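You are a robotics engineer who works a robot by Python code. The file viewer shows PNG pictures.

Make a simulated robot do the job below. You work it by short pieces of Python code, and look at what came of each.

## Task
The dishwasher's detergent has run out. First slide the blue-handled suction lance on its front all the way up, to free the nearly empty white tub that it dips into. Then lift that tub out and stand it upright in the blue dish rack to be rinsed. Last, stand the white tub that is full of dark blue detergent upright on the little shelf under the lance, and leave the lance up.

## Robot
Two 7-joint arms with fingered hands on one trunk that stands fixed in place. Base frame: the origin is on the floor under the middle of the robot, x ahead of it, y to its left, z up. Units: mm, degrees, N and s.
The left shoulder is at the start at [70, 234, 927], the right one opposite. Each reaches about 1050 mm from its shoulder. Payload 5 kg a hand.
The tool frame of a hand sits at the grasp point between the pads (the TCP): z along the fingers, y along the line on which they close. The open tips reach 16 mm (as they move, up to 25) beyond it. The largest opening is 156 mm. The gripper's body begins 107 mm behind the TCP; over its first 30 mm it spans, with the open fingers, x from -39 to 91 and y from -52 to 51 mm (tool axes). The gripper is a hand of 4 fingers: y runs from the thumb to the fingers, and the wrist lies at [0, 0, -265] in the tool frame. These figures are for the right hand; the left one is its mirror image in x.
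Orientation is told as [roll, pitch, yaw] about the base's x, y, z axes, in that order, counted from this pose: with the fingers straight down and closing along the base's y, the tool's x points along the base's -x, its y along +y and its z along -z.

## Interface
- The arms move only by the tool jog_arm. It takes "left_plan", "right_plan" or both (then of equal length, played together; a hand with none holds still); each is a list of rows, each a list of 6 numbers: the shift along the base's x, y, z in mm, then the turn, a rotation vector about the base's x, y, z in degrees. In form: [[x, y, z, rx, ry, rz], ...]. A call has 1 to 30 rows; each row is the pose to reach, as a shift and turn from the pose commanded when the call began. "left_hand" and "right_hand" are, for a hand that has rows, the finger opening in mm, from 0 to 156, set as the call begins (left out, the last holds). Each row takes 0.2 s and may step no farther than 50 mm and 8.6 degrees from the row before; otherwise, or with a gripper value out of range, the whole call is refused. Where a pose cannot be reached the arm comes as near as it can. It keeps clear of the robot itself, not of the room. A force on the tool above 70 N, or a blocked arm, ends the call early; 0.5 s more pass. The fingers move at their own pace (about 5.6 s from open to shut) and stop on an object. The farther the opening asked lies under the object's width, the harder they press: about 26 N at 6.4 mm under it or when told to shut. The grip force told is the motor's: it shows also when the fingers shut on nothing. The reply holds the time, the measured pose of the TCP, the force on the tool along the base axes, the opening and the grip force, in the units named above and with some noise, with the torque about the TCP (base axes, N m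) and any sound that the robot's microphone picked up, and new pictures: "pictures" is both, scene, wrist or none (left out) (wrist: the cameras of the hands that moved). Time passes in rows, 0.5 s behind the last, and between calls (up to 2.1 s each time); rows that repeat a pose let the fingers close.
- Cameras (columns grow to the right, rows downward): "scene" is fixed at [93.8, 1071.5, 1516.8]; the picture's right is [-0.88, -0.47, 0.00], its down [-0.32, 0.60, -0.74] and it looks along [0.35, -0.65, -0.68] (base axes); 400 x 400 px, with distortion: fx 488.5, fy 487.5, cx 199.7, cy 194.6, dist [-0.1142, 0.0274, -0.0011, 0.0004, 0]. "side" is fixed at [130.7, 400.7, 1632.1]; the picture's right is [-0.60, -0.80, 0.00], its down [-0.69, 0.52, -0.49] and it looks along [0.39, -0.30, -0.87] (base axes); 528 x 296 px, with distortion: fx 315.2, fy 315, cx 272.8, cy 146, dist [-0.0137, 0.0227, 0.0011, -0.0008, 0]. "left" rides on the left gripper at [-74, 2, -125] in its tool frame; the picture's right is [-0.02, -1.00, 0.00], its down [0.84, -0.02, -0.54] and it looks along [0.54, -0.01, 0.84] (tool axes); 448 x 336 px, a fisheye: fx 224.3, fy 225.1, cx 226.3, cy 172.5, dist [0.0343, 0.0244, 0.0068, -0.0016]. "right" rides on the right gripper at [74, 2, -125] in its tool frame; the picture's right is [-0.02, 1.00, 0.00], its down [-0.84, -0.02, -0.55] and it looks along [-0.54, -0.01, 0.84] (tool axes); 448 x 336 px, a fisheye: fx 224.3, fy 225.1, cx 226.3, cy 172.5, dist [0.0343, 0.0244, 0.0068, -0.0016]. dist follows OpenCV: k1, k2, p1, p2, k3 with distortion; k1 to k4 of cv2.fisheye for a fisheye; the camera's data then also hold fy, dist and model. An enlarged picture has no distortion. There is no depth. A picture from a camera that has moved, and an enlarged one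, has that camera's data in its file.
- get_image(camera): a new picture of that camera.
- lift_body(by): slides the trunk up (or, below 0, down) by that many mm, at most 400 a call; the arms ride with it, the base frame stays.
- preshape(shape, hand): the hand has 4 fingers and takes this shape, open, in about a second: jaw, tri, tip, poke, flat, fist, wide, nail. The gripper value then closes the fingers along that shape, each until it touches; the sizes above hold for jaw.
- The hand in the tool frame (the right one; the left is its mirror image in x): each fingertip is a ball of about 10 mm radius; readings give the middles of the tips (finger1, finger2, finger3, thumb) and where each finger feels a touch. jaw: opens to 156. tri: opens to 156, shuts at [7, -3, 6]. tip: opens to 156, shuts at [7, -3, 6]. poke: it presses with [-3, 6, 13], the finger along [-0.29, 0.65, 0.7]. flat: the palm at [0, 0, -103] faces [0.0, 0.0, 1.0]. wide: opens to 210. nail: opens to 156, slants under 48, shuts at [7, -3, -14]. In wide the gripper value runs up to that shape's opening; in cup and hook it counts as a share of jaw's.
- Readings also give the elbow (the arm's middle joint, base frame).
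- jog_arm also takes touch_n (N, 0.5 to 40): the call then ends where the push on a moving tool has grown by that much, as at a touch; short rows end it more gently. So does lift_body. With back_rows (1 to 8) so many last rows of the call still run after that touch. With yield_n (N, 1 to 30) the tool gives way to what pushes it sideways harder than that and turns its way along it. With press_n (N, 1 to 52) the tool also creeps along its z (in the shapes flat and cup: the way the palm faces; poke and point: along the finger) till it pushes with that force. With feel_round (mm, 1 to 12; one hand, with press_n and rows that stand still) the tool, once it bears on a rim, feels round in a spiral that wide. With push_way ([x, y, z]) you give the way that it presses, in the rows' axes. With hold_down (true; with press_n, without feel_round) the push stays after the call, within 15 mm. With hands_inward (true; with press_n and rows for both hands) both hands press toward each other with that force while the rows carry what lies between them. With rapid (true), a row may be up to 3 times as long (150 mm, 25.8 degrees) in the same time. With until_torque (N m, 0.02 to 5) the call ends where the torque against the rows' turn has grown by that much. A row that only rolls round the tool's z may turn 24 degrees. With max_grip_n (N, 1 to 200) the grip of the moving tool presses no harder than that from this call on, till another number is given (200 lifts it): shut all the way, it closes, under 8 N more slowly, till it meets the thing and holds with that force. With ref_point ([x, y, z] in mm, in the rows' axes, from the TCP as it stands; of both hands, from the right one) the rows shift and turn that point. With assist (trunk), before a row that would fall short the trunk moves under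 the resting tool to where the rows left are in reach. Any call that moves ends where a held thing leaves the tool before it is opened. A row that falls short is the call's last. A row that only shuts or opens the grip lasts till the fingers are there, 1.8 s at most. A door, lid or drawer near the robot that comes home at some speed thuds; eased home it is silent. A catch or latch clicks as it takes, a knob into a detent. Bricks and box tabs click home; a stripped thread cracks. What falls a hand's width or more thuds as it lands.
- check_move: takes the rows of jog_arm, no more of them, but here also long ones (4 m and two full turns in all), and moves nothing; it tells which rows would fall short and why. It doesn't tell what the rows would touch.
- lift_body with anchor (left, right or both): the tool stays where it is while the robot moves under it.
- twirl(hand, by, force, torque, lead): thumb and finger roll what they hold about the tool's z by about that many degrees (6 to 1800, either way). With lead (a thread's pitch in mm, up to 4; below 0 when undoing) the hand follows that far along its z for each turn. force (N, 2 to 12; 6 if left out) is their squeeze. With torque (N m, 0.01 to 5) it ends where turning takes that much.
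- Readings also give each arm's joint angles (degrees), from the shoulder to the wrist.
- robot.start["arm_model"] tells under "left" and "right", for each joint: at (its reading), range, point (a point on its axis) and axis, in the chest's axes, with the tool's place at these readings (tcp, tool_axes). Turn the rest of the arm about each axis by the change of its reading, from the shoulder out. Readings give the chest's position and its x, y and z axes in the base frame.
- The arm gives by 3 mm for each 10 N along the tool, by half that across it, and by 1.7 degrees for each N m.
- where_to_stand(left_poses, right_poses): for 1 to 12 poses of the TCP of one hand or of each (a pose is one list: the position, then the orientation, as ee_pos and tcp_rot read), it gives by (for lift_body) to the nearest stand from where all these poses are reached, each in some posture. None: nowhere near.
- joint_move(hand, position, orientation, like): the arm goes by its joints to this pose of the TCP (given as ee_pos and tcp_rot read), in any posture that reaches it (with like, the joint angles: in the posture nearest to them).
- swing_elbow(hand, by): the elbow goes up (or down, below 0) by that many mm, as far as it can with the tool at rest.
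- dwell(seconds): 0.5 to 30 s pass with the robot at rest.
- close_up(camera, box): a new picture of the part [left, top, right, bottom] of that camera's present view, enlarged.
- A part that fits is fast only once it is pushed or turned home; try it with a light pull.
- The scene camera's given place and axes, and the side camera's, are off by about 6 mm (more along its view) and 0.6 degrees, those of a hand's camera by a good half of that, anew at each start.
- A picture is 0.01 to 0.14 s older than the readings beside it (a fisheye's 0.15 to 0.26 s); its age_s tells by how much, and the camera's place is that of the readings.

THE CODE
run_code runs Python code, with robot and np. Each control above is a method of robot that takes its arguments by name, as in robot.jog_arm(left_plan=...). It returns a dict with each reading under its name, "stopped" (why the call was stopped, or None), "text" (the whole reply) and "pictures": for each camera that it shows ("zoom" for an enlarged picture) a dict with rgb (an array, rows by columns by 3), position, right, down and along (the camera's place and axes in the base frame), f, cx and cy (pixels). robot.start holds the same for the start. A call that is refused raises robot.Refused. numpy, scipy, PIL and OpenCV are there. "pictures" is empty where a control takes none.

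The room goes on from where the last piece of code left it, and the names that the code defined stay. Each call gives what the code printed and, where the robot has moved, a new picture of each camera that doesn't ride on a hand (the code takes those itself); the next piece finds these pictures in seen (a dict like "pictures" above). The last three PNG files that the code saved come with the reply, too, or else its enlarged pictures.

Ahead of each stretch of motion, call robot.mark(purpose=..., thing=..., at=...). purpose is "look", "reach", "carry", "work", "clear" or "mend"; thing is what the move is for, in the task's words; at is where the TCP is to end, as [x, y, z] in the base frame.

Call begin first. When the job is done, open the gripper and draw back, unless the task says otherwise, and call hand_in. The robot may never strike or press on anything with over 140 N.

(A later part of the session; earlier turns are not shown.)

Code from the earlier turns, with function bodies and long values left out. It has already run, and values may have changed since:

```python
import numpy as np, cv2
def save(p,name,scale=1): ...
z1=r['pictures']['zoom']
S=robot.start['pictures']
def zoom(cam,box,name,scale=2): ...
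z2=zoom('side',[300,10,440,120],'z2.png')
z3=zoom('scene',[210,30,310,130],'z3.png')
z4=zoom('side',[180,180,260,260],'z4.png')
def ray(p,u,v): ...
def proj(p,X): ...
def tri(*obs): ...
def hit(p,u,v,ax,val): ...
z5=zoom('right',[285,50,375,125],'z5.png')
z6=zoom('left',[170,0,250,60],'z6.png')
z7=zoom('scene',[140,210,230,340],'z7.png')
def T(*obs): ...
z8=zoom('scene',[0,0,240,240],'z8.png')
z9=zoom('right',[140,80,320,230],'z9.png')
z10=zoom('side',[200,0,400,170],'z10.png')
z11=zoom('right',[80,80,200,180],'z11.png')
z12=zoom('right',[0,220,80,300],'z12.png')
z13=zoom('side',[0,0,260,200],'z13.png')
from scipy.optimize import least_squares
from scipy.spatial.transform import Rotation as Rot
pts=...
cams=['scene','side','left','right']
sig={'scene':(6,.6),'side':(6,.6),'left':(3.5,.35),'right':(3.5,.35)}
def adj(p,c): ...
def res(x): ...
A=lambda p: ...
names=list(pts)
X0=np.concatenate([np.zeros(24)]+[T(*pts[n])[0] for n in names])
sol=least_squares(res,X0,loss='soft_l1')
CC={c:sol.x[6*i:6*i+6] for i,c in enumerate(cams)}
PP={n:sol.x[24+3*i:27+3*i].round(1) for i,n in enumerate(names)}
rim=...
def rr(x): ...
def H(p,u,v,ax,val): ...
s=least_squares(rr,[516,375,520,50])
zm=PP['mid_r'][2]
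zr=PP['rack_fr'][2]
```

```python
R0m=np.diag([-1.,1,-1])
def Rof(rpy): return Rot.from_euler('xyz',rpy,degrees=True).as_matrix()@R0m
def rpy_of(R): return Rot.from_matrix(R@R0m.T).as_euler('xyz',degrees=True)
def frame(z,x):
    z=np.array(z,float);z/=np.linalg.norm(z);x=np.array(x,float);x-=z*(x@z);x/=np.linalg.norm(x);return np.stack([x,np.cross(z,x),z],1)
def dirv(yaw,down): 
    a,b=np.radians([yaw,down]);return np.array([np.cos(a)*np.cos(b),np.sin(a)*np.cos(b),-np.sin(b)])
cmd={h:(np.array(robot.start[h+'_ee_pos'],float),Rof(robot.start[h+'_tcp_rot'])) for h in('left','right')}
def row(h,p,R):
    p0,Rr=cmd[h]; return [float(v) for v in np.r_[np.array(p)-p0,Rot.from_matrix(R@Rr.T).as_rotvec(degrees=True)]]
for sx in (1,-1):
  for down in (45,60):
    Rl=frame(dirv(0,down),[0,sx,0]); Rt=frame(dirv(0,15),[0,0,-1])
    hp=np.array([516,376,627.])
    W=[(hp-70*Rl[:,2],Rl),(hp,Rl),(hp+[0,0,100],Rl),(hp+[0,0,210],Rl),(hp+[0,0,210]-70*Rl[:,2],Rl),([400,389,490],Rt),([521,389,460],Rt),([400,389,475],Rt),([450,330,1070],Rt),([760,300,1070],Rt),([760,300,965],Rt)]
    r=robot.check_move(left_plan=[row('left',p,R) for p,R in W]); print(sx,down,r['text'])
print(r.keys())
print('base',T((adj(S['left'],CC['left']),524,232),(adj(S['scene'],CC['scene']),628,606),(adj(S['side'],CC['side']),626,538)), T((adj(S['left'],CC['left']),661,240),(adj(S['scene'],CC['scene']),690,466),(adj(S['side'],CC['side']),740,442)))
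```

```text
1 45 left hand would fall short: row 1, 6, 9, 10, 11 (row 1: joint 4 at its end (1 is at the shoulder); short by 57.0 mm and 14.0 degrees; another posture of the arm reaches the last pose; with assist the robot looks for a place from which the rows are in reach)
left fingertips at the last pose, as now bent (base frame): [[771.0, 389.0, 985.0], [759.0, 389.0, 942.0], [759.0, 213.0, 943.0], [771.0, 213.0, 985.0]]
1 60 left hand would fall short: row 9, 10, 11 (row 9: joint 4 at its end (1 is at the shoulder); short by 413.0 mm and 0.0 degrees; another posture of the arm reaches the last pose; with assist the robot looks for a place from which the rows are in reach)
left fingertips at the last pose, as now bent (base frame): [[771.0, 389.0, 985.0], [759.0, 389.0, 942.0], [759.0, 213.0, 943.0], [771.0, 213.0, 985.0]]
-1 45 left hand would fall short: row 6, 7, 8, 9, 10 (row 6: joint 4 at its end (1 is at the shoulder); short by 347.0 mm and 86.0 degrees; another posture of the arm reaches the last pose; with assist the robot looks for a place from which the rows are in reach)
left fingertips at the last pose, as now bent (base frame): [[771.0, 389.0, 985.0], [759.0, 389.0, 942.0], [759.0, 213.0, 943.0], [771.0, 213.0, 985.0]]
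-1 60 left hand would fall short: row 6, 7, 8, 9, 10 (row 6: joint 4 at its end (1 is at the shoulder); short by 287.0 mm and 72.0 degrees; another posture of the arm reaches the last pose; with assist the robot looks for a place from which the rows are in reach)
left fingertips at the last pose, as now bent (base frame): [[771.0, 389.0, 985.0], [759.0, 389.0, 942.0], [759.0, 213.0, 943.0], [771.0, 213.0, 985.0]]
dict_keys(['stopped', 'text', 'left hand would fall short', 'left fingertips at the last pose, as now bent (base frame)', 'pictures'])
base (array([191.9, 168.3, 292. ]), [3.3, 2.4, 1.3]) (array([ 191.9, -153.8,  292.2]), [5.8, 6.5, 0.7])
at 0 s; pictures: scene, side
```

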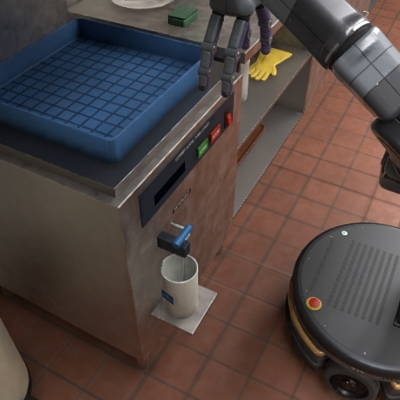

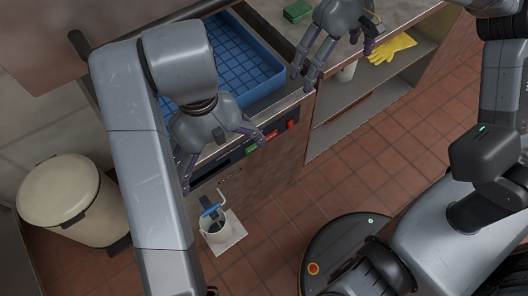

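```python
AM=robot.start['arm_model']
def rotm(a,t):
    K=np.array([[0,-a[2],a[1]],[a[2],0,-a[0]],[-a[1],a[0],0]]);return np.eye(3)+np.sin(t)*K+(1-np.cos(t))*K@K
AMn={h:{k:np.array(v,float) for k,v in AM[h].items()} for h in AM}
for h in AMn: AMn[h]['axis']/=np.linalg.norm(AMn[h]['axis'],axis=1)[:,None]
def fk(h,q,cz=926.7):
    m=AMn[h];R=np.eye(3);t=np.array([0.4,0,cz]);P=[];Ax=[]
    for i in range(7):
        p=m['point'][i];a=m['axis'][i];P.append(R@p+t);Ax.append(R@a)
        Ri=rotm(a,np.radians(q[i]-m['at'][i]));t=t+R@(p-Ri@p);R=R@Ri
    return R@m['tcp']+t,R@m['tool_axes'].T,np.array(P),np.array(Ax)
def ik(h,p,R,q0,cz=926.7,it=60,null=0.0):
    q=np.array(q0,float);rg=AMn[h]['range'];mid=rg.mean(1);half=(rg[:,1]-rg[:,0])/2
    for k in range(it):
        x,Rc,P,Ax=fk(h,q,cz)
        e=np.r_[(p-x)/300,Rot.from_matrix(R@Rc.T).as_rotvec()]
        if np.linalg.norm(e)<1e-4 and (null==0 or k>2):break
        J=np.vstack([np.cross(Ax,x-P).T/300,Ax.T])
        Ji=J.T@np.linalg.inv(J@J.T+1e-4*np.eye(6));dq=Ji@e
        if null and k<2:
            s=(q-mid)/half; dq+=(np.eye(7)-Ji@J)@(-null*s**5)
        n=np.abs(dq).max()
        if n>.3:dq*=.3/n
        q=np.clip(q+np.degrees(dq),rg[:,0],rg[:,1])
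    x,Rc,P,Ax=fk(h,q,cz)
    return q,np.linalg.norm(p-x),np.degrees(np.linalg.norm(Rot.from_matrix(R@Rc.T).as_rotvec())),P
rng=np.random.default_rng(0)
def allsol(h,p,R,cz=926.7,n=60):
    rg=AMn[h]['range'];out=[]
    for i in range(n):
        q,e,a,P=ik(h,np.array(p,float),R,rng.uniform(rg[:,0],rg[:,1]),cz)
        if e<1 and a<.5 and all(np.abs(q-o[0]).max()>20 for o in out): out.append((q,P[3]))
    out.sort(key=lambda o:(o[0][5]>0,o[1][2]));return out
for h in('left','right'): print(h,fk(h,np.zeros(7)))
for nm,p,R in (('lance+',[516,376,627],frame(dirv(0,60),[0,1,0])),('lance-',[516,376,627],frame(dirv(0,60),[0,-1,0])),('lance top-',[516,376,830],frame(dirv(0,60),[0,-1,0])),('tub',[521,389,460],frame(dirv(0,15),[0,0,-1])),('rack',[760,300,965],frame(dirv(0,15),[0,0,-1]))):
    print(nm)
    for q,e in allsol('left',p,R): print('  ',q,e)
```

```text
left (array([  70.2,  301.4, -111.9]), array([[ 0.,  1.,  0.],
       [ 1., -0.,  0.],
       [ 0.,  0., -1.]]), array([[ 70.3, 156.9, 926.8],
       [ 70.3, 233.5, 926.8],
       [ 70.3, 233.5, 821.4],
       [103.1, 233.6, 575.5],
       [ 70.3, 233.6, 440.2],
       [ 70.3, 301.4, 152.8],
       [ 70.3, 301.4,  97.8]]), array([[ 0., -1., -0.],
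       [ 1.,  0.,  0.],
       [-0., -0.,  1.],
       [-0., -1., -0.],
       [-0., -0.,  1.],
       [-0., -1., -0.],
       [-0., -0.,  1.]]))
right (array([  70.5, -301.7, -111.7]), array([[-0.,  1.,  0.],
       [ 1.,  0.,  0.],
       [ 0.,  0., -1.]]), array([[  70.3, -157.1,  926.8],
       [  70.3, -233.7,  926.8],
       [  70.2, -233.8,  821.4],
       [ 103.1, -233.8,  575.5],
       [  70.3, -233.8,  440.2],
       [  70.4, -301.6,  152.9],
       [  70.4, -301.7,   97.9]]), array([[ 0., -1., -0.],
       [-1.,  0., -0.],
       [ 0.,  0., -1.],
       [-0., -1., -0.],
       [ 0.,  0., -1.],
       [ 0., -1., -0.],
       [ 0.,  0., -1.]]))
lance+
   [   0.5   -5.8   14.2  138.4    2.1 -108.5  -14.5] [105.4 205.9 576.8]
   [ -11.9   21.3   11.9  141.9   24.2 -100.2    9.8] [ 35.  367.7 602.4]
   [-23.5  43.6  15.8 143.7  37.9 -87.5  26.1] [  0.4 482.3 686.6]
   [144.4 -21.4 146.9 128.  -79.5 -39.4 -99.7] [ 287.   122.2 1182.1]
   [ -5.  141.1 -33.4 142.4  28.  -14.1 103.6] [ 120.3  467.9 1185.8]
   [  -0.5   -2.8   35.7  135.3 -164.   107.8  152.2] [ 93.7 235.6 574.7]
   [  -9.9   19.4   31.3  132.4 -145.9  100.5  172. ] [ 42.2 366.4 601.1]
   [ -19.9   41.2   30.2  130.4 -131.3   88.5 -172. ] [ 10.6 477.4 678.8]
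   [ 148.6  122.8 -145.7  129.4 -122.    77.2 -162.2] [  2.4 539.  763.8]
   [  32.1  108.2  -46.1  128.1 -103.2   44.6 -144.5] [  43.2  574.6 1013. ]
lance-
   [  -2.7    1.    12.9  139.4    8.1 -107.3  172. ] [ 85.5 246.8 574.5]
   [  10.4  -23.    20.5  135.7  -13.9 -108.2  147.9] [159.8 106.9 609.8]
   [ -2.2 136.9 -33.5 143.6  37.2 -18.2 -87.4] [ 107.1  486.9 1169.6]
   [144.5 -21.1 147.  128.  -79.6 -39.1  80.2] [ 286.6  123.6 1183. ]
   [ -8.5 146.7 -33.7 138.9   5.2  -8.1 -51.1] [ 139.   441.4 1203.5]
   [  -0.5   -2.8   35.7  135.3 -164.   107.8  -27.8] [ 93.7 235.5 574.7]
   [ -13.4   27.7   30.4  131.6 -140.    96.4   -1.5] [ 27.5 411.8 625.3]
   [ -42.6   65.7   41.4  129.  -117.3   70.2   22.6] [  4.1 562.7 818.4]
   [  88.5  103.6  -96.7  128.4 -109.5   56.7   30.2] [ 19.3 582.6 924.3]
   [  58.6  104.   -69.5  128.2 -106.6   51.2   32.8] [ 29.  581.8 965.6]
   [  28.   109.5  -42.7  128.  -102.5   43.2   36.1] [  46.5  572.1 1023.1]
   [  4.8 123.8 -26.6 127.8 -95.   29.   40.3] [  84.2  533.6 1111.9]
lance top-
   [  11.    51.9   18.4  143.2   63.2 -115.  -145.5] [140.7 516.6 728.3]
   [ -25.6   74.3   49.6  143.9   79.1  -93.  -138.9] [ 58.9 578.6 853.8]
   [ -59.4   77.8   81.6  144.    83.6  -85.5 -137.9] [ 36.4 583.8 901.2]
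   [ 100.2  102.3  -78.9  144.    85.8  -81.8 -137.6] [ 26.2 583.6 925.4]
   [  14.4   51.7   25.9  126.1 -118.3  115.    15.6] [150.  518.3 734.3]
   [ -15.1   74.5   43.8  125.  -100.3   94.3   23.7] [ 74.3 578.1 850.9]
   [ 164.8  105.5 -136.1  125.  -100.3   94.3   23.7] [ 74.2 578.1 851.1]
   [-41.6  79.   67.  124.9 -95.6  88.   24.7] [ 55.  584.1 890.3]
   [-66.   80.   89.5 124.9 -92.8  84.1  25. ] [ 44.1 585.2 914.9]
   [113.8 100.  -90.3 124.8 -92.8  84.1  25. ] [ 44.  585.2 915.1]
   [ 52.2 108.8 -35.9 124.9 -82.3  70.   24.3] [  11.3  572.2 1006.3]
   [ 30.4 130.  -25.1 125.9 -64.4  50.6  17.2] [ -12.9  511.6 1127.4]
   [ 22.5 147.  -26.9 128.  -44.3  37.2   3.4] [ -12.4  437.2 1202.8]
tub
   [-27.2 -23.   30.5 125.2  61.9 -40.   19.2] [-55.3 111.7 620.4]
   [-43.   12.4   7.2 119.5  15.7  -2.3  88.6] [-139.5  312.8  654.3]
   [ -47.    31.8   17.4  114.1 -164.    -2.8  -70.2] [-123.2  426.8  703.8]
   [  78.6  -23.   136.   119.2   13.9 -100.   -40.5] [391.3 117.2 837.7]
   [   5.    84.4  -70.6  107.2  -74.1  -53.5 -118.5] [ 86.9 580.1 862.7]
   [  77.1   81.4 -147.   107.5  -68.9  -60.2 -115.6] [132.3 578.3 884.4]
   [-36.1  -4.   21.2 107.1 -76.   21.8 169.2] [-111.9  220.6  624.9]
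   [-40.8   8.   11.5 109.4 -48.    9.3 149.8] [-132.   289.2  643.1]
   [-47.7  31.8  17.4 120.4 158.9   3.2 -33.2] [-125.7  427.   706.2]
   [-49.5  39.4  12.1 124.4 127.5  13.    1.7] [-111.9  462.1  729.1]
   [155.5  95.9 147.  125.  121.3  52.1  38.7] [ 73.1 581.2 866.5]
   [ -4.2  85.7 -54.1 124.9 121.9  54.   39.9] [ 85.7 581.9 872.9]
   [ 24.7  86.3 -83.7 124.8 122.5  55.6  41. ] [ 96.6 582.  878.3]
   [  68.7   84.9 -129.   124.8  123.7   58.3   42.8] [115.4 581.2 887.1]
rack
   [ 34.   34.2 -13.2 122.9  15.9 -73.8 118.9] [261.6 424.9 700.3]
   [ 42.  -23.   11.  118.1 -12.8 -80.6  69.9] [312.2 102.  706.1]
   [ 42.1  59.9 -29.3 124.2  24.3 -63.4 140.5] [219.1 529.4 805.1]
   [-40.6 105.9  43.7 124.6  27.  -45.1 172. ] [ 165.2  565.2 1001. ]
   [  -6.6  147.    -5.3  119.9   -1.9  -22.9 -121.6] [ 136.5  427.3 1214.2]
   [  38.6   50.4   -6.6  114.3 -143.5   66.9  -65.3] [237.2 501.9 769.8]
   [  58.5   69.8  -33.9  113.2 -135.4   56.8  -49.2] [202.8 556.8 877.6]
   [  79.4   74.7  -57.5  112.9 -132.9   52.6  -43.1] [190.7 565.2 922.4]
   [ 103.2   76.2  -83.2  112.7 -131.3   49.4  -38.5] [182.  566.9 957. ]
   [ -66.   104.1   85.2  112.6 -130.7   48.   -36.5] [178.4 566.3 972. ]
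   [ 122.6   75.3 -104.1  112.6 -130.2   46.8  -34.8] [175.5 565.3 984.6]
   [ -46.9  106.    64.4  112.5 -129.5   45.1  -32.4] [ 171.6  563.  1002.2]
   [ 159.2   63.8 -145.9  112.3 -127.8   37.6  -21. ] [ 156.6  540.7 1077.4]
   [ -17.2  119.6   29.3  112.3 -127.6   35.5  -17.5] [ 153.1  530.9 1097.7]
   [  -7.4  145.8   11.5  113.2 -135.6   22.8   15.3] [ 140.1  425.4 1214.6]
at 0 s; pictures: none, as the robot has not moved
```

```python
from scipy.spatial.transform import Slerp
def sim(h,W,q0,cz=926.7,null=0.02,show=True):
    q=np.array(q0,float);p0,Ra,_,_=fk(h,q,cz);worst=0
    for p,R in W:
        p=np.array(p,float);rv=Rot.from_matrix(R@Ra.T).as_rotvec();n=int(max(np.linalg.norm(p-p0)/20,np.degrees(np.linalg.norm(rv))/4,1))+1;w=0
        for s in np.linspace(0,1,n+1)[1:]:
            q,e,a,P=ik(h,p0+s*(p-p0),Rot.from_rotvec(s*rv).as_matrix()@Ra,q,cz,it=15,null=null);w=max(w,e)
        if show:print('   ',p,'q',q.round(0),'el',P[3].round(0),'err %.0f'%w)
        p0,Ra=p,R;worst=max(worst,w)
    return q,worst
def chk(h,W,D=0):
    r=robot.check_move(**{h+'_plan':[row(h,np.array(p,float)+[0,0,D],R) for p,R in W]}); return r['text'].split('\n')[0]
FL=lambda yaw,down:frame(dirv(yaw,down),[0,0,-1])
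FR=lambda yaw,down:frame(dirv(yaw,down),[0,0,1])
hp=np.array([516.4,376,627.])
for D in (0,120):
 for down,yaw in ((15,-25),(25,-20),(0,-20)):
    Rl=frame(dirv(0,55),[0,-1,0]); Rt=FL(yaw,down)
    W=[(hp-60*Rl[:,2],Rl),(hp,Rl),(hp+[0,0,210],Rl),(hp+[0,0,210]-50*Rl[:,2],Rl),([440,430,700],FL(-35,down+15)),([440,425,490],Rt),([521,389,460],Rt),([430,420,475],Rt),([430,420,800],FL(-35,down)),([470,400,1070],FL(-35,down)),([760,290,1070],Rt),([760,290,965],Rt),([640,340,1030],Rt)]
    print(D,down,yaw,chk('left',W,D)); sim('left',W,robot.start['left_joint angles'],926.7-D)
```

```text
] el [-73. 440. 679.] err 185
    [430. 420. 475.] q [ 132.  147. -147.  107.  -60.   45. -172.] el [-122.  440.  715.] err 168
    [430. 420. 800.] q [ 109.  147. -115.  128.  -40.   51. -168.] el [-187.  451.  822.] err 88
    [ 470.  400. 1070.] q [ 106.  122.  -75.  119.  -39.   57. -130.] el [-86. 548. 891.] err 0
    [ 760.  290. 1070.] q [ 96.  75. -70.  95. -80.  40. -96.] el [187. 566. 950.] err 0
    [760. 290. 965.] q [ 87.  81. -75. 102. -79.  28. -99.] el [157. 576. 931.] err 0
    [ 640.  340. 1030.] q [  91.  100.  -70.  114.  -66.   35. -105.] el [ 40. 585. 937.] err 0
0 25 -20 left hand would fall short: row 6, 7, 8, 9 (row 6: joint 2, 7 at its end (1 is at the shoulder); short by 50.0 mm and 5.0 degrees; another posture of the arm reaches the last pose; with assist the robot looks for a place from which the rows are in reach)
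    [482.  376.  676.1] q [  47.  119.  -57.  137. -100.   40.   33.] el [ -25.  553. 1042.] err 0
    [516.4 376.  627. ] q [  42.  109.  -57.  131. -110.   41.   39.] el [  25.  575. 1003.] err 0
    [516.4 376.  837. ] q [ 54. 114. -38. 128. -82.  62.  24.] el [ -15.  563. 1021.] err 0
    [487.7 376.  878. ] q [ 59. 118. -37. 129. -75.  66.  21.] el [ -44.  552. 1027.] err 0
    [440. 430. 700.] q [ 101.  135. -110.  125.  -62.   52. -150.] el [-149.  505.  872.] err 0
    [440. 425. 490.] q [ 125.  147. -147.  113.  -64.   33. -172.] el [-148.  440.  742.] err 67
    [521. 389. 460.] q [ 136.  147. -147.  109.  -72.   26. -172.] el [-110.  440.  704.] err 165
    [430. 420. 475.] q [ 125.  147. -147.  113.  -64.   33. -172.] el [-148.  440.  741.] err 147
    [430. 420. 800.] q [ 105.  143. -106.  129.  -47.   53. -157.] el [-179.  472.  852.] err 61
    [ 470.  400. 1070.] q [ 101.  116.  -66.  114.  -45.   67. -121.] el [-57. 562. 915.] err 0
    [ 760.  290. 1070.] q [ 96.  69. -63.  91. -91.  58. -86.] el [222. 550. 957.] err 0
    [760. 290. 965.] q [ 87.  76. -66. 100. -93.  46. -84.] el [186. 567. 934.] err 0
    [ 640.  340. 1030.] q [ 91.  93. -61. 111. -79.  52. -89.] el [ 78. 586. 943.] err 0
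0 0 -20 left hand would fall short: row 5, 6, 7, 8, 9, 10 (row 5: joint 2, 7 at its end (1 is at the shoulder); short by 8.0 mm and 5.0 degrees; another posture of the arm reaches the last pose; with assist the robot looks for a place from which the rows are in reach)
    [482.  376.  676.1] q [  47.  119.  -57.  137. -100.   40.   33.] el [ -25.  553. 1042.] err 0
    [516.4 376.  627. ] q [  42.  109.  -57.  131. -110.   41.   39.] el [  25.  575. 1003.] err 0
    [516.4 376.  837. ] q [ 54. 114. -38. 128. -82.  62.  24.] el [ -15.  563. 1021.] err 0
    [487.7 376.  878. ] q [ 59. 118. -37. 129. -75.  66.  21.] el [ -44.  552. 1027.] err 0
    [440. 430. 700.] q [ 121.  147. -130.  120.  -50.   54. -172.] el [-158.  446.  762.] err 16
    [440. 425. 490.] q [ 138.  147. -147.  107.  -54.   47. -172.] el [-101.  440.  697.] err 158
    [521. 389. 460.] q [ 149.  147. -147.  105.  -59.   42. -172.] el [-53. 440. 669.] err 245
    [430. 420. 475.] q [ 137.  147. -147.  107.  -55.   47. -172.] el [-103.  440.  699.] err 228
    [430. 420. 800.] q [ 124.  147. -128.  126.  -39.   55. -172.] el [-151.  447.  753.] err 150
    [ 470.  400. 1070.] q [ 117.  129.  -92.  126.  -31.   45. -143.] el [-104.  527.  838.] err 38
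    [ 760.  290. 1070.] q [ 98.  81. -78. 104. -96.  19. -78.] el [156. 575. 945.] err 0
    [760. 290. 965.] q [  90.   84.  -82.  108. -115.   10.  -63.] el [138. 580. 932.] err 0
    [ 640.  340. 1030.] q [  97.  105.  -83.  122.  -70.   12. -105.] el [  9. 581. 924.] err 0
120 15 -25 left hand would fall short: row 6, 7, 8, 9 (row 6: joint 2, 7 at its end (1 is at the shoulder); short by 78.0 mm and 7.0 degrees; another posture of the arm reaches the last pose; with assist the robot looks for a place from which the rows are in reach)
    [482.  376.  676.1] q [ 56. 123. -47. 135. -81.  53.  23.] el [-60. 540. 923.] err 0
    [516.4 376.  627. ] q [ 49. 115. -47. 132. -91.  51.  28.] el [-11. 561. 908.] err 0
    [516.4 376.  837. ] q [ 48. 106. -15. 118. -77.  81.  23.] el [ 28. 574. 888.] err 0
    [487.7 376.  878. ] q [ 49. 108. -11. 117. -73.  86.  22.] el [ 15. 570. 897.] err 0
    [440. 430. 700.] q [ 114.  138. -104.  125.  -57.   62. -144.] el [-146.  492.  703.] err 0
    [440. 425. 490.] q [ 122.  147. -142.  120.  -55.   42. -172.] el [-158.  442.  636.] err 49
    [521. 389. 460.] q [ 135.  147. -147.  114.  -63.   35. -172.] el [-110.  440.  585.] err 67
    [430. 420. 475.] q [ 121.  147. -143.  120.  -55.   42. -172.] el [-159.  441.  638.] err 55
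    [430. 420. 800.] q [ 104.  142.  -95.  129.  -33.   53. -155.] el [-177.  477.  743.] err 53
    [ 470.  400. 1070.] q [  93.  110.  -50.  106.  -40.   65. -118.] el [-25. 573. 824.] err 0
    [ 760.  290. 1070.] q [ 93.  61. -48.  82. -89.  60. -95.] el [258. 530. 839.] err 0
    [760. 290. 965.] q [ 81.  71. -49.  94. -86.  47. -95.] el [208. 558. 806.] err 0
    [ 640.  340. 1030.] q [ 83.  87. -43. 102. -73.  54. -96.] el [113. 583. 825.] err 0
120 25 -20 left hand would fall short: row 7, 8, 9 (row 7: joint 3, 7 at its end (1 is at the shoulder); short by 11.0 mm and 0.0 degrees; another posture of the arm reaches the last pose; with assist the robot looks for a place from which the rows are in reach)
    [482.  376.  676.1] q [ 56. 123. -47. 135. -81.  53.  23.] el [-60. 540. 923.] err 0
    [516.4 376.  627. ] q [ 49. 115. -47. 132. -91.  51.  28.] el [-11. 561. 908.] err 0
    [516.4 376.  837. ] q [ 48. 106. -15. 118. -77.  81.  23.] el [ 28. 574. 888.] err 0
    [487.7 376.  878. ] q [ 49. 108. -11. 117. -73.  86.  22.] el [ 15. 570. 897.] err 0
    [440. 430. 700.] q [ 104.  132.  -94.  125.  -59.   64. -137.] el [-134.  517.  754.] err 0
    [440. 425. 490.] q [ 108.  147. -138.  126.  -55.   27. -172.] el [-191.  443.  696.] err 6
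    [521. 389. 460.] q [ 118.  132. -147.  120.  -59.   15. -164.] el [-115.  505.  678.] err 23
    [430. 420. 475.] q [ 109.  147. -140.  126.  -56.   28. -172.] el [-189.  443.  690.] err 20
    [430. 420. 800.] q [  99.  138.  -86.  127.  -39.   58. -146.] el [-164.  495.  773.] err 15
    [ 470.  400. 1070.] q [  85.  100.  -35.   99.  -50.   79. -110.] el [ 29. 583. 837.] err 0
    [ 760.  290. 1070.] q [  97.   53.  -44.   77. -100.   76.  -89.] el [294. 502. 858.] err 0
    [760. 290. 965.] q [ 84.  64. -44.  90. -98.  65. -87.] el [249. 538. 811.] err 0
    [ 640.  340. 1030.] q [ 87.  77. -38.  98. -86.  73. -87.] el [173. 571. 827.] err 0
120 0 -20 left hand would fall short: row 6, 7, 8, 9 (row 6: joint 2, 7 at its end (1 is at the shoulder); short by 174.0 mm and 19.0 degrees; another posture of the arm reaches the last pose; with assist the robot looks for a place from which the rows are in reach)
    [482.  376.  676.1] q [ 56. 123. -47. 135. -81.  53.  23.] el [-60. 540. 923.] err 0
    [516.4 376.  627. ] q [ 49. 115. -47. 132. -91.  51.  28.] el [-11. 561. 908.] err 0
    [516.4 376.  837. ] q [ 48. 106. -15. 118. -77.  81.  23.] el [ 28. 574. 888.] err 0
    [487.7 376.  878. ] q [ 49. 108. -11. 117. -73.  86.  22.] el [ 15. 570. 897.] err 0
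    [440. 430. 700.] q [ 123.  147. -116.  125.  -51.   59. -157.] el [-155.  450.  643.] err 5
    [440. 425. 490.] q [ 128.  147. -147.  119.  -51.   44. -172.] el [-138.  440.  610.] err 94
    [521. 389. 460.] q [ 143.  147. -147.  115.  -58.   37. -172.] el [-80. 440. 563.] err 143
    [430. 420. 475.] q [ 127.  147. -147.  119.  -51.   44. -172.] el [-140.  440.  613.] err 127
    [430. 420. 800.] q [ 114.  147. -110.  131.  -27.   50. -169.] el [-179.  451.  683.] err 96
    [ 470.  400. 1070.] q [ 107.  117.  -70.  115.  -30.   48. -129.] el [-59. 561. 779.] err 0
    [ 760.  290. 1070.] q [ 97.  72. -62.  94. -93.  34. -83.] el [204. 558. 838.] err 0
    [760. 290. 965.] q [ 88.  80. -66. 103. -96.  22. -80.] el [164. 574. 817.] err 0
    [ 640.  340. 1030.] q [ 92.  97. -61. 113. -76.  28. -91.] el [ 56. 586. 822.] err 0
at 0 s; pictures: scene, side
```

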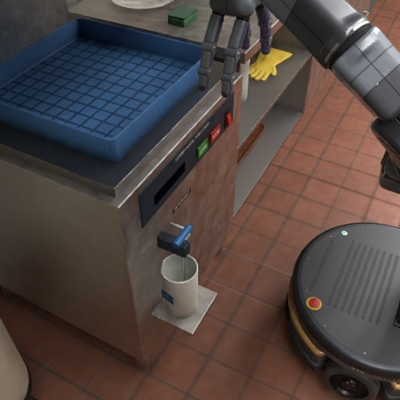

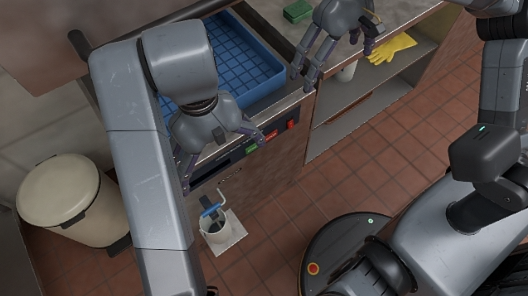

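```python
for D in (0,150):
  for nm,p,R in (('full camtop',[762,-470,605],FR(0,10)),('place camtop',[516,376,455],FR(25,10)),('full camdown',[762,-470,605],FL(0,10)),('place camdown',[516,376,455],FL(25,10))):
    print(D,nm,robot.where_to_stand(right_poses=[[float(v) for v in list(np.array(p)+[0,0,D])+list(rpy_of(R))]])['text'])
    for q,e in allsol('right',p,R,926.7-D,40): print('  ',q,e)
```

```text
0 full camtop by: 0.0
   [  0.2  11.9  15.3 104.   36.7 -29.6  66. ] [ 103.4 -314.5  584.9]
   [ -5.9  34.7  -0.5  99.5   8.3 -13.  116.6] [  73.2 -433.3  635.9]
   [ -6.1  45.3  -6.3  92.  -36.8  -5.9 172. ] [  76.1 -480.8  675. ]
   [  -5.9   47.5   -6.7   90.3  -50.3   -4.8 -172. ] [  78.  -490.3  684.7]
   [  30.8   77.4  -62.5   88.5  -72.5  -23.2 -115.2] [ 137.2 -570.2  844.2]
   [  68.7   78.6 -105.8   88.7  -68.9  -28.8 -110.3] [ 160.4 -571.9  882.1]
   [ 103.1   73.  -147.    89.   -64.1  -35.7 -104.1] [ 193.  -564.6  926.9]
   [-62.8 118.3  10.   89.6 -57.6 -44.  -96.2] [ 237.6 -540.4  976.4]
   [110.9   5.8 145.7  94.3 -22.3 -71.9 -54.6] [ 404.8 -287.8 1025.2]
   [   5.6    3.4   32.1   89.  -115.9   35.7 -155.5] [ 132.2 -272.2  581.5]
   [  21.5  -16.7   54.5   90.3 -129.7   52.1 -172. ] [ 214.2 -158.6  613.5]
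   [  -5.7   46.4    1.7   88.4 -105.5    5.  -118.1] [  78.8 -488.9  683.3]
   [  -4.8   57.7   -1.6   94.4 -158.6    7.7  -53.5] [  87.1 -530.4  736.5]
   [ 13.1  75.3 -32.1 102.7 151.9  20.8  13.9] [ 121.4 -569.2  830.1]
   [ 67.8  80.  -94.8 104.  143.5  29.2  33.7] [ 155.8 -573.9  888.9]
   [ 101.5   75.6 -133.6  104.3  141.5   34.8   43.7] [ 182.9 -568.1  926.5]
   [-62.6 114.1  23.7 104.3 141.3  42.2  55.1] [ 222.5 -548.8  971.9]
0 place camtop by: -100.0
   [  16.7  -11.7  -80.8   56.1  -77.5  -49.6 -163.4] [ 172.2 -131.   605. ]
   [  37.6  -11.8 -110.    58.5  -46.7  -64.4 -154.8] [ 267.4 -131.5  652.6]
   [  55.9  -19.5 -134.1   62.4  -20.4  -73.6 -141.5] [325.2 -94.4 726.4]
   [  3.7 -13.8 -62.4  76.6 103.6  39.4 -13.4] [ 107.3 -121.5  594.3]
   [ 30.4  -9.2 -88.9  74.5 129.1  60.5   0.1] [ 243.8 -145.3  632.5]
   [  51.2  -15.7 -110.6   71.3  151.1   72.2   15.5] [ 320.2 -109.   711.1]
0 full camdown by: 0.0
   [   3.5    4.7   20.4  104.2   38.6  -35.  -123.6] [ 122.5 -273.9  580.1]
   [  -2.4   19.1   10.4  103.4   32.6  -24.2 -102.6] [  88.9 -354.1  595.6]
   [ -5.8  34.   -0.   99.8  10.  -13.4 -65.7] [  73.4 -430.4  633.9]
   [  26.4  -21.6   48.3  103.5   33.1  -56.6 -155.7] [ 239.1 -127.   635.8]
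   [ -6.3  41.4  -4.8  95.2 -16.3  -8.3 -32.3] [  73.7 -464.2  659.6]
   [ -6.1  45.6  -6.4  91.7 -38.8  -5.7  -5.4] [  76.4 -482.3  676.4]
   [ 52.3  78.8 -87.1  88.6 -70.5 -26.5  67.8] [ 150.6 -572.   866.8]
   [ 103.1   73.1 -147.    89.   -64.1  -35.6   75.9] [ 192.9 -564.6  926.9]
   [ 94.2 -16.7 123.3  97.5  -3.1 -76.  149. ] [ 415.2 -159.4  934. ]
   [  20.1  -15.4   52.6   90.2 -128.7   51.     9.2] [ 207.8 -165.4  609.1]
   [  50.2   80.   -75.2  103.8  144.9   27.1 -150.6] [ 146.4 -574.2  874.3]
   [  87.1   78.5 -116.5  104.1  142.3   31.9 -141.3] [ 168.3 -572.1  907.1]
0 place camdown by: -100.0
   [ 20.3 -11.  -86.1  56.3 -71.8 -52.5  17.5] [ 190.1 -134.3  610.1]
   [  61.   -23.  -140.7   63.7  -12.7  -75.3   43.2] [333.7 -77.3 751.6]
   [ 16.7  -9.7 -75.2  75.8 116.3  50.5 172. ] [ 176.3 -143.   602.7]
   [-10.6 -23.  -48.4  76.9  85.   25.4 164.6] [ 34.  -73.9 614.3]
   [  42.   -11.6 -100.8   72.9  140.6   67.6 -172. ] [ 291.5 -131.4  671.7]
   [  60.9  -22.4 -121.7   69.1  163.9   75.6 -155.2] [336.7 -74.3 759. ]
150 full camtop by: 0.0
   [  5.9  18.8  14.4 114.2  28.1 -43.7  83.2] [ 135.9 -355.   452. ]
   [ 26.6 -14.3  34.7 113.3  22.1 -63.   47.3] [ 248.8 -164.9  480.3]
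   [ -3.8  46.4   3.6 112.6  17.4 -28.  120.5] [  87.1 -489.6  534.4]
   [ -7.2  59.6  -1.3 110.2   3.2 -21.7 146.6] [  80.6 -536.4  595.8]
   [  -9.1   75.7   -7.5  105.7  -23.2  -17.2 -172. ] [  88.  -573.2  682.1]
   [  63.7   88.9  -86.3  102.8  -43.   -18.6 -138.6] [ 106.5 -584.3  761.2]
   [ 123.8   88.3 -147.   102.6  -44.4  -19.1 -135.8] [ 108.9 -584.4  769.4]
   [ -32.9   94.     8.5  102.3  -46.6  -19.9 -131. ] [ 113.7 -583.8  784.1]
   [117.6 -16.7 126.1 105.9 -22.2 -71.7 -29.9] [ 384.4 -158.2  918.8]
   [  18.3   -2.5   40.3  103.  -138.    55.8 -140.6] [ 204.6 -239.6  450.6]
   [   3.    29.5   22.7  101.7 -127.3   36.9 -112.4] [ 116.  -417.9  479.3]
   [  38.1  -23.    61.7  104.8 -150.9   67.7 -162.6] [ 289.  -123.1  522.9]
   [  -6.7   84.8    1.6  106.9 -164.    17.9  -20.4] [  99.3 -583.7  742.6]
   [-33.  147.   -8.9 114.3 151.8  48.3  81.9] [ 256.4 -429.2 1004. ]
150 place camtop by: 0.0
   [ 20.   -8.9 -81.4  79.4 -58.9 -57.2 172. ] [ 191.8 -147.4  457. ]
   [  57.3   -9.3 -112.9   83.7  -25.2  -77.2 -164. ] [ 351.2 -147.4  581.5]
   [  87.8  -23.  -134.1   88.8    4.5  -82.  -137.4] [383.4 -74.7 741.7]
   [ 10.1 -10.3 -65.1  96.1 126.9  51.  -35.6] [ 143.6 -141.6  444.2]
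   [-14.8 -23.  -50.3  97.1 116.4  29.3 -53.8] [ 10.6 -73.2 468.3]
   [  64.6  -10.9 -102.1   90.9  164.    79.9    4.3] [ 373.5 -135.6  625.3]
150 full camdown by: 0.0
   [  13.8    3.1   22.2  114.1   27.3  -53.  -113.8] [ 183.  -264.9  443.9]
   [  1.6  29.8   9.9 113.9  26.1 -37.3 -83.9] [ 111.2 -413.   475.7]
   [ -8.7  68.   -4.3 107.9  -9.8 -18.7 -12.6] [  82.4 -558.6  639.8]
   [ 46.1  88.8 -68.6 102.8 -42.6 -18.5  40.7] [ 105.8 -584.3  759.2]
   [ 123.8   88.3 -147.   102.6  -44.4  -19.    44.2] [ 108.9 -584.4  769.4]
   [112.3 -21.2 120.5 106.5 -18.5 -73.2 155.7] [ 389.3 -133.2  889.3]
   [-34.2 147.  -21.9 102.2 -47.8 -47.7 105. ] [ 257.5 -435.3  997.8]
   [136.6  10.3 147.  103.4 -38.4 -59.8 123.7] [ 325.8 -314.3 1006.5]
   [  12.6    7.3   33.8  102.4 -133.8   50.1   48.2] [ 172.2 -296.4  444.8]
   [   1.5   33.8   20.9  101.6 -126.7   34.5   71.5] [ 108.3 -438.9  492.3]
   [  38.   -23.    61.6  104.8 -150.9   67.7   17.4] [ 288.8 -123.1  522.7]
   [  -6.7   84.9    1.6  106.9 -164.    17.8  159.6] [  99.3 -583.7  742.7]
150 place camdown by: 0.0
   [ -1.5 -17.  -63.   78.1 -80.  -40.4 -16.4] [  76.9 -103.   449.1]
   [ 24.   -8.  -84.9  79.8 -55.2 -60.   -5.9] [ 212.8 -152.2  464.4]
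   [  60.4  -10.1 -115.3   84.2  -22.3  -78.3   18.5] [ 359.7 -143.   596.4]
   [  87.8  -23.  -134.1   88.9    4.5  -82.    42.6] [383.4 -74.7 741.7]
   [ 21.4  -7.2 -72.5  95.5 133.2  59.2 152. ] [ 205.3 -158.7  459.5]
   [-14.7 -23.  -50.4  97.1 116.4  29.4 126.3] [ 11.  -73.2 468.2]
   [ 49.5  -6.8 -91.7  92.9 151.7  74.7 172. ] [ 331.9 -159.7  551.8]
at 0 s; pictures: scene, side
```

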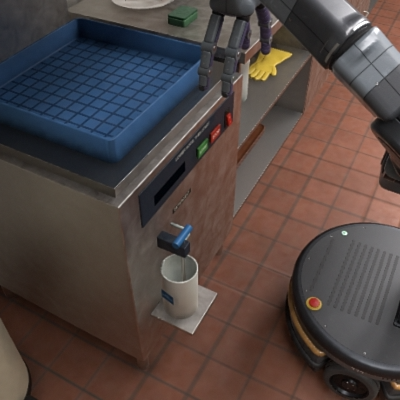

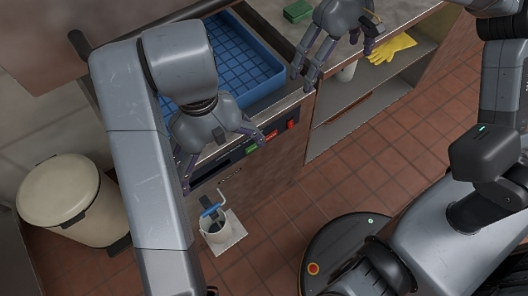

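```python
for D in (0,120):
 for down,yaw in ((15,-10),(25,-15)):
    Rl=frame(dirv(0,60),[0,1,0]); Rt=FL(yaw,down)
    W=[(hp-60*Rl[:,2],Rl),(hp,Rl),(hp+[0,0,210],Rl),(hp+[0,0,210]-50*Rl[:,2],Rl),([440,410,700],FL(-35,down+20)),([440,405,490],Rt),([521,389,460],Rt),([430,410,475],Rt),([440,430,750],FL(-35,down)),([480,400,1070],FL(-40,down)),([760,290,1070],FL(-25,down)),([760,290,965],FL(-25,down)),([640,340,1030],FL(-25,down))]
    print(D,down,yaw,chk('left',W,D)); sim('left',W,robot.start['left_joint angles'],926.7-D)
```

```text
0 15 -10 left hand would fall short: row 6, 7, 8, 9 (row 6: joint 7 at its end (1 is at the shoulder); short by 52.0 mm and 9.0 degrees; another posture of the arm reaches the last pose; with assist the robot looks for a place from which the rows are in reach)
    [486.4 376.  679. ] q [ -27.   49.   40.  135. -121.   90. -166.] el [ -4. 513. 725.] err 0
    [516.4 376.  627. ] q [ -27.   53.   32.  130. -125.   81. -165.] el [  4. 524. 737.] err 0
    [516.4 376.  837. ] q [ -12.   75.   42.  124. -100.   95. -156.] el [ 79. 578. 852.] err 0
    [491.4 376.  880.3] q [ -10.   76.   46.  125.  -96.  101. -156.] el [ 82. 580. 862.] err 0
    [440. 410. 700.] q [ -28.   20.   56.  126.  -93.   87. -143.] el [-67. 377. 635.] err 0
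    [440. 405. 490.] q [ -32.  -20.   44.  112.  -89.   57. -172.] el [-90. 137. 628.] err 0
    [521. 389. 460.] q [ -27.  -12.   35.  103.  -90.   46. -172.] el [-62. 179. 604.] err 0
    [430. 410. 475.] q [ -30.  -21.   47.  110.  -89.   60. -172.] el [-80. 129. 626.] err 0
    [440. 430. 750.] q [ -26.   14.   57.  121.  -78.   82. -153.] el [-63. 344. 619.] err 0
    [ 480.  400. 1070.] q [  -9.   60.   60.  112.  -64.   80. -116.] el [ 64. 552. 776.] err 0
    [ 760.  290. 1070.] q [ -21.  110.   33.   97.  -53.   24. -107.] el [ 145.  557. 1046.] err 0
    [760. 290. 965.] q [ -26.  104.   29.  103.  -57.   16. -110.] el [ 141.  570. 1006.] err 0
    [ 640.  340. 1030.] q [ -5.  75.  37. 113. -82.  50. -99.] el [ 90. 577. 850.] err 0
0 25 -15 left hand would fall short: row 8 (row 8: joint 7 at its end (1 is at the shoulder); short by 25.0 mm and 0.0 degrees; another posture of the arm reaches the last pose; with assist the robot looks for a place from which the rows are in reach)
    [486.4 376.  679. ] q [ -27.   49.   40.  135. -121.   90. -166.] el [ -4. 513. 725.] err 0
    [516.4 376.  627. ] q [ -27.   53.   32.  130. -125.   81. -165.] el [  4. 524. 737.] err 0
    [516.4 376.  837. ] q [ -12.   75.   42.  124. -100.   95. -156.] el [ 79. 578. 852.] err 0
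    [491.4 376.  880.3] q [ -10.   76.   46.  125.  -96.  101. -156.] el [ 82. 580. 862.] err 0
    [440. 410. 700.] q [ -29.   28.   55.  127.  -97.   91. -135.] el [-56. 422. 657.] err 0
    [440. 405. 490.] q [ -37.   -9.   41.  115.  -97.   56. -172.] el [-121.  201.  632.] err 0
    [521. 389. 460.] q [ -28.   -3.   35.  107. -103.   50. -169.] el [-72. 231. 604.] err 0
    [430. 410. 475.] q [ -41.   -5.   38.  113.  -91.   52. -172.] el [-141.  224.  644.] err 0
    [440. 430. 750.] q [ -37.   25.   59.  123.  -77.   77. -147.] el [-99. 407. 670.] err 0
    [ 480.  400. 1070.] q [ -21.   70.   69.  108.  -61.   83. -115.] el [ 48. 574. 838.] err 0
    [ 760.  290. 1070.] q [ -33.  112.   52.   90.  -61.   41. -100.] el [ 172.  549. 1046.] err 0
    [760. 290. 965.] q [ -36.  106.   46.   98.  -66.   32. -100.] el [ 161.  564. 1011.] err 0
    [ 640.  340. 1030.] q [-21.  86.  51. 109. -76.  55. -97.] el [ 90. 586. 921.] err 0
120 15 -10 every row is in reach
    [486.4 376.  679. ] q [  -6.   57.   39.  132. -111.  105. -162.] el [ 77. 540. 632.] err 0
    [516.4 376.  627. ] q [ -11.   58.   35.  129. -116.   96. -162.] el [ 63. 540. 632.] err 0
    [516.4 376.  837. ] q [   6.   91.   32.  114.  -85.   97. -155.] el [ 95. 584. 836.] err 0
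    [491.4 376.  880.3] q [   9.   94.   35.  112.  -81.  101. -155.] el [ 90. 583. 855.] err 0
    [440. 410. 700.] q [ -12.   29.   60.  126.  -92.  101. -127.] el [ 25. 429. 516.] err 0
    [440. 405. 490.] q [ -30.  -23.   51.  128.  -98.   65. -170.] el [-76. 122. 506.] err 0
    [521. 389. 460.] q [ -24.  -17.   42.  120. -105.   56. -167.] el [-46. 153. 484.] err 0
    [430. 410. 475.] q [ -36.  -19.   47.  126.  -92.   60. -172.] el [-110.  145.  517.] err 0
    [440. 430. 750.] q [ -25.   28.   64.  124.  -72.   81. -137.] el [-40. 423. 530.] err 0
    [ 480.  400. 1070.] q [ -10.   79.   65.  100.  -55.   78. -112.] el [ 77. 584. 768.] err 0
    [ 760.  290. 1070.] q [ -27.  116.   51.   84.  -53.   38. -104.] el [171. 537. 956.] err 0
    [760. 290. 965.] q [ -29.  108.   46.   95.  -59.   29. -103.] el [155. 560. 911.] err 0
    [ 640.  340. 1030.] q [-13.  92.  50. 103. -69.  51. -98.] el [100. 584. 841.] err 0
120 25 -15 every row is in reach
    [486.4 376.  679. ] q [  -6.   57.   39.  132. -111.  105. -162.] el [ 77. 540. 632.] err 0
    [516.4 376.  627. ] q [ -11.   58.   35.  129. -116.   96. -162.] el [ 63. 540. 632.] err 0
    [516.4 376.  837. ] q [   6.   91.   32.  114.  -85.   97. -155.] el [ 95. 584. 836.] err 0
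    [491.4 376.  880.3] q [   9.   94.   35.  112.  -81.  101. -155.] el [ 90. 583. 855.] err 0
    [440. 410. 700.] q [ -11.   38.   57.  125.  -94.  106. -121.] el [ 37. 471. 548.] err 0
    [440. 405. 490.] q [ -32.  -11.   51.  130. -104.   69. -157.] el [-97. 191. 499.] err 0
    [521. 389. 460.] q [ -25.   -5.   41.  122. -113.   62. -153.] el [-56. 222. 477.] err 0
    [430. 410. 475.] q [ -37.   -9.   49.  128. -100.   65. -159.] el [-123.  205.  513.] err 0
    [440. 430. 750.] q [ -23.   35.   66.  123.  -77.   87. -130.] el [-25. 458. 552.] err 0
    [ 480.  400. 1070.] q [ -11.   87.   66.   94.  -56.   86. -111.] el [ 85. 586. 814.] err 0
    [ 760.  290. 1070.] q [ -30.  122.   55.   76.  -53.   51. -103.] el [190. 517. 979.] err 0
    [760. 290. 965.] q [ -31.  114.   50.   89.  -59.   42. -101.] el [173. 546. 936.] err 0
    [ 640.  340. 1030.] q [-15. 100.  52.  96. -66.  60. -97.] el [112. 575. 885.] err 0
at 0 s; pictures: scene, side
```

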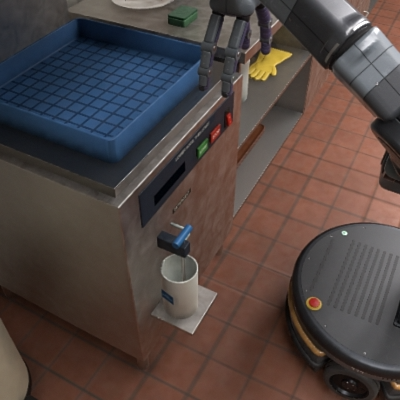

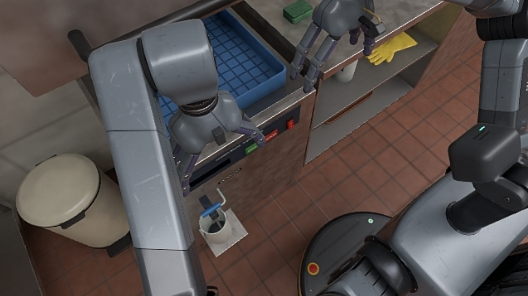

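```python
Rs=cmd['right'][1]; ps=cmd['right'][0]
def rollz(R,a): return R@Rot.from_euler('z',a,degrees=True).as_matrix()
for D in (150,):
 for roll in (180,-180,0):
    down=12
    Fr=(lambda y,d:FR(y,d)) if roll else (lambda y,d:FL(y,d))
    p0=ps-[0,0,D]; p1=np.array([540,-450,640.])
    W=[(p0+(p1-p0)*s, rollz(FL(-5*s,90-(90-down)*s),roll*s)) for s in (.25,.5,.75,1)]
    W+=[([762,-470,605],Fr(-5,down)),([550,-430,625],Fr(0,down)),([520,-100,560],Fr(35,down)),([430,320,475],Fr(35,down)),([516,376,470],Fr(28,down)),([516,376,455],Fr(28,down)),([420,325,470],Fr(28,down))]
    print(D,roll,chk('right',W,D)); sim('right',W,robot.start['right_joint angles'],926.7-D)
```

```text
150 180 right hand would fall short: row 2, 3, 4, 5, 6, 7, 8 (row 2: joint 1, 4 at its end (1 is at the shoulder); short by 16.0 mm and 6.0 degrees; another posture of the arm reaches the last pose; with assist the robot looks for a place from which the rows are in reach)
    [ 474.2 -107.2  891.1] q [ 146.   48.  -93.  119.  123. -100.   29.] el [ 216. -475.  990.] err 0
    [ 496.1 -221.5  807.4] q [142.  78. -99. 144.  94. -91.  70.] el [ 138. -571.  855.] err 22
    [ 518.1 -335.7  723.7] q [ 133.  130. -123.  144.   45.  -74.   90.] el [ -70. -519.  624.] err 242
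    [ 540. -450.  640.] q [ 124.  143. -142.  144.    8.  -28.  134.] el [-139. -459.  605.] err 250
    [ 762. -470.  605.] q [ 112.   88. -136.  107.  -26.  -27.  172.] el [ 114. -584.  769.] err 96
    [ 550. -430.  625.] q [ 111.  133. -136.  143.  -10.  -18.  160.] el [-131. -505.  674.] err 101
    [ 520. -100.  560.] q [ 108.   91. -147.  140.  -60.  -25.  172.] el [  91. -585.  754.] err 122
    [430. 320. 475.] q [  5.   4. -78. 103. -58. -49. 155.] el [ 107. -225.  426.] err 0
    [516. 376. 470.] q [ 10. -11. -72.  83. -61. -49. 160.] el [ 139. -135.  445.] err 0
    [516. 376. 455.] q [ 10. -11. -72.  82. -63. -48. 162.] el [ 138. -137.  444.] err 0
    [420. 325. 470.] q [ -0.  -1. -77.  98. -68. -53. 159.] el [  75. -193.  426.] err 0
150 -180 right hand would fall short: row 2, 3, 4, 5, 6, 7, 8, 9, 10, 11 (row 2: joint 4 at its end (1 is at the shoulder); short by 17.0 mm and 6.0 degrees; another posture of the arm reaches the last pose; with assist the robot looks for a place from which the rows are in reach)
    [ 474.2 -107.2  891.1] q [ 133.   48.  -79.  120.  118. -106.  -57.] el [ 255. -475.  955.] err 0
    [ 496.1 -221.5  807.4] q [ 125.   78.  -82.  144.   92.  -94. -109.] el [ 152. -571.  839.] err 22
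    [ 518.1 -335.7  723.7] q [ 111.  134. -101.  144.   50.  -62. -172.] el [-132. -510.  694.] err 293
    [ 540. -450.  640.] q [  55.  128.  -87.  139.  -52.  -27. -126.] el [ -82. -532.  887.] err 378
    [ 762. -470.  605.] q [  44.   88.  -67.  107.  -24.  -26. -157.] el [ 110. -584.  754.] err 0
    [ 550. -430.  625.] q [  50.  125.  -83.  136.  -62.  -26. -117.] el [ -60. -541.  891.] err 0
    [ 520. -100.  560.] q [  40.   91.  -81.  140.  -62.  -24. -144.] el [  93. -585.  758.] err 0
    [430. 320. 475.] q [  56.    4. -114.  107.  -31.  -77. -171.] el [ 355. -231.  568.] err 0
    [516. 376. 470.] q [  58.   -7. -110.   88.  -24.  -74. -168.] el [ 357. -163.  583.] err 0
    [516. 376. 455.] q [  58.   -7. -112.   86.  -24.  -74. -166.] el [ 355. -161.  582.] err 0
    [420. 325. 470.] q [  57.   -3. -116.  103.  -27.  -87. -168.] el [ 354. -188.  572.] err 0
150 0 right hand would fall short: row 2, 3, 4, 5, 6, 7, 8, 9, 10, 11 (row 2: joint 4 at its end (1 is at the shoulder); short by 20.0 mm and 3.0 degrees; another posture of the arm reaches the last pose; with assist the robot looks for a place from which the rows are in reach)
    [ 474.2 -107.2  891.1] q [ 140.   49.  -86.  120.  121. -103.  -14.] el [ 235. -476.  974.] err 0
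    [ 496.1 -221.5  807.4] q [135.  78. -92. 144.  93. -93. -19.] el [ 144. -571.  848.] err 22
    [ 518.1 -335.7  723.7] q [ 122.  130. -112.  144.   48.  -69.  -42.] el [ -96. -521.  658.] err 259
    [ 540. -450.  640.] q [ 114.  137. -136.  144.   -4.  -24.  -27.] el [-141. -489.  656.] err 290
    [ 762. -470.  605.] q [ 122.   87. -146.  107.  -27.  -27.   29.] el [ 116. -584.  773.] err 3
    [ 550. -430.  625.] q [ 102.  129. -128.  141.  -25.  -16.    1.] el [-124. -521.  715.] err 0
    [ 520. -100.  560.] q [ 106.   91. -146.  140.  -62.  -24.   35.] el [  90. -585.  754.] err 2
    [430. 320. 475.] q [  64.    2. -119.  107.  -26.  -80.   15.] el [ 379. -216.  607.] err 0
    [516. 376. 470.] q [  61.   -7. -113.   88.  -21.  -75.   15.] el [ 366. -159.  600.] err 0
    [516. 376. 455.] q [  60.   -7. -113.   87.  -22.  -74.   16.] el [ 362. -158.  593.] err 0
    [420. 325. 470.] q [  56.   -2. -116.  103.  -28.  -87.   12.] el [ 352. -190.  569.] err 0
at 0 s; pictures: scene, side
```

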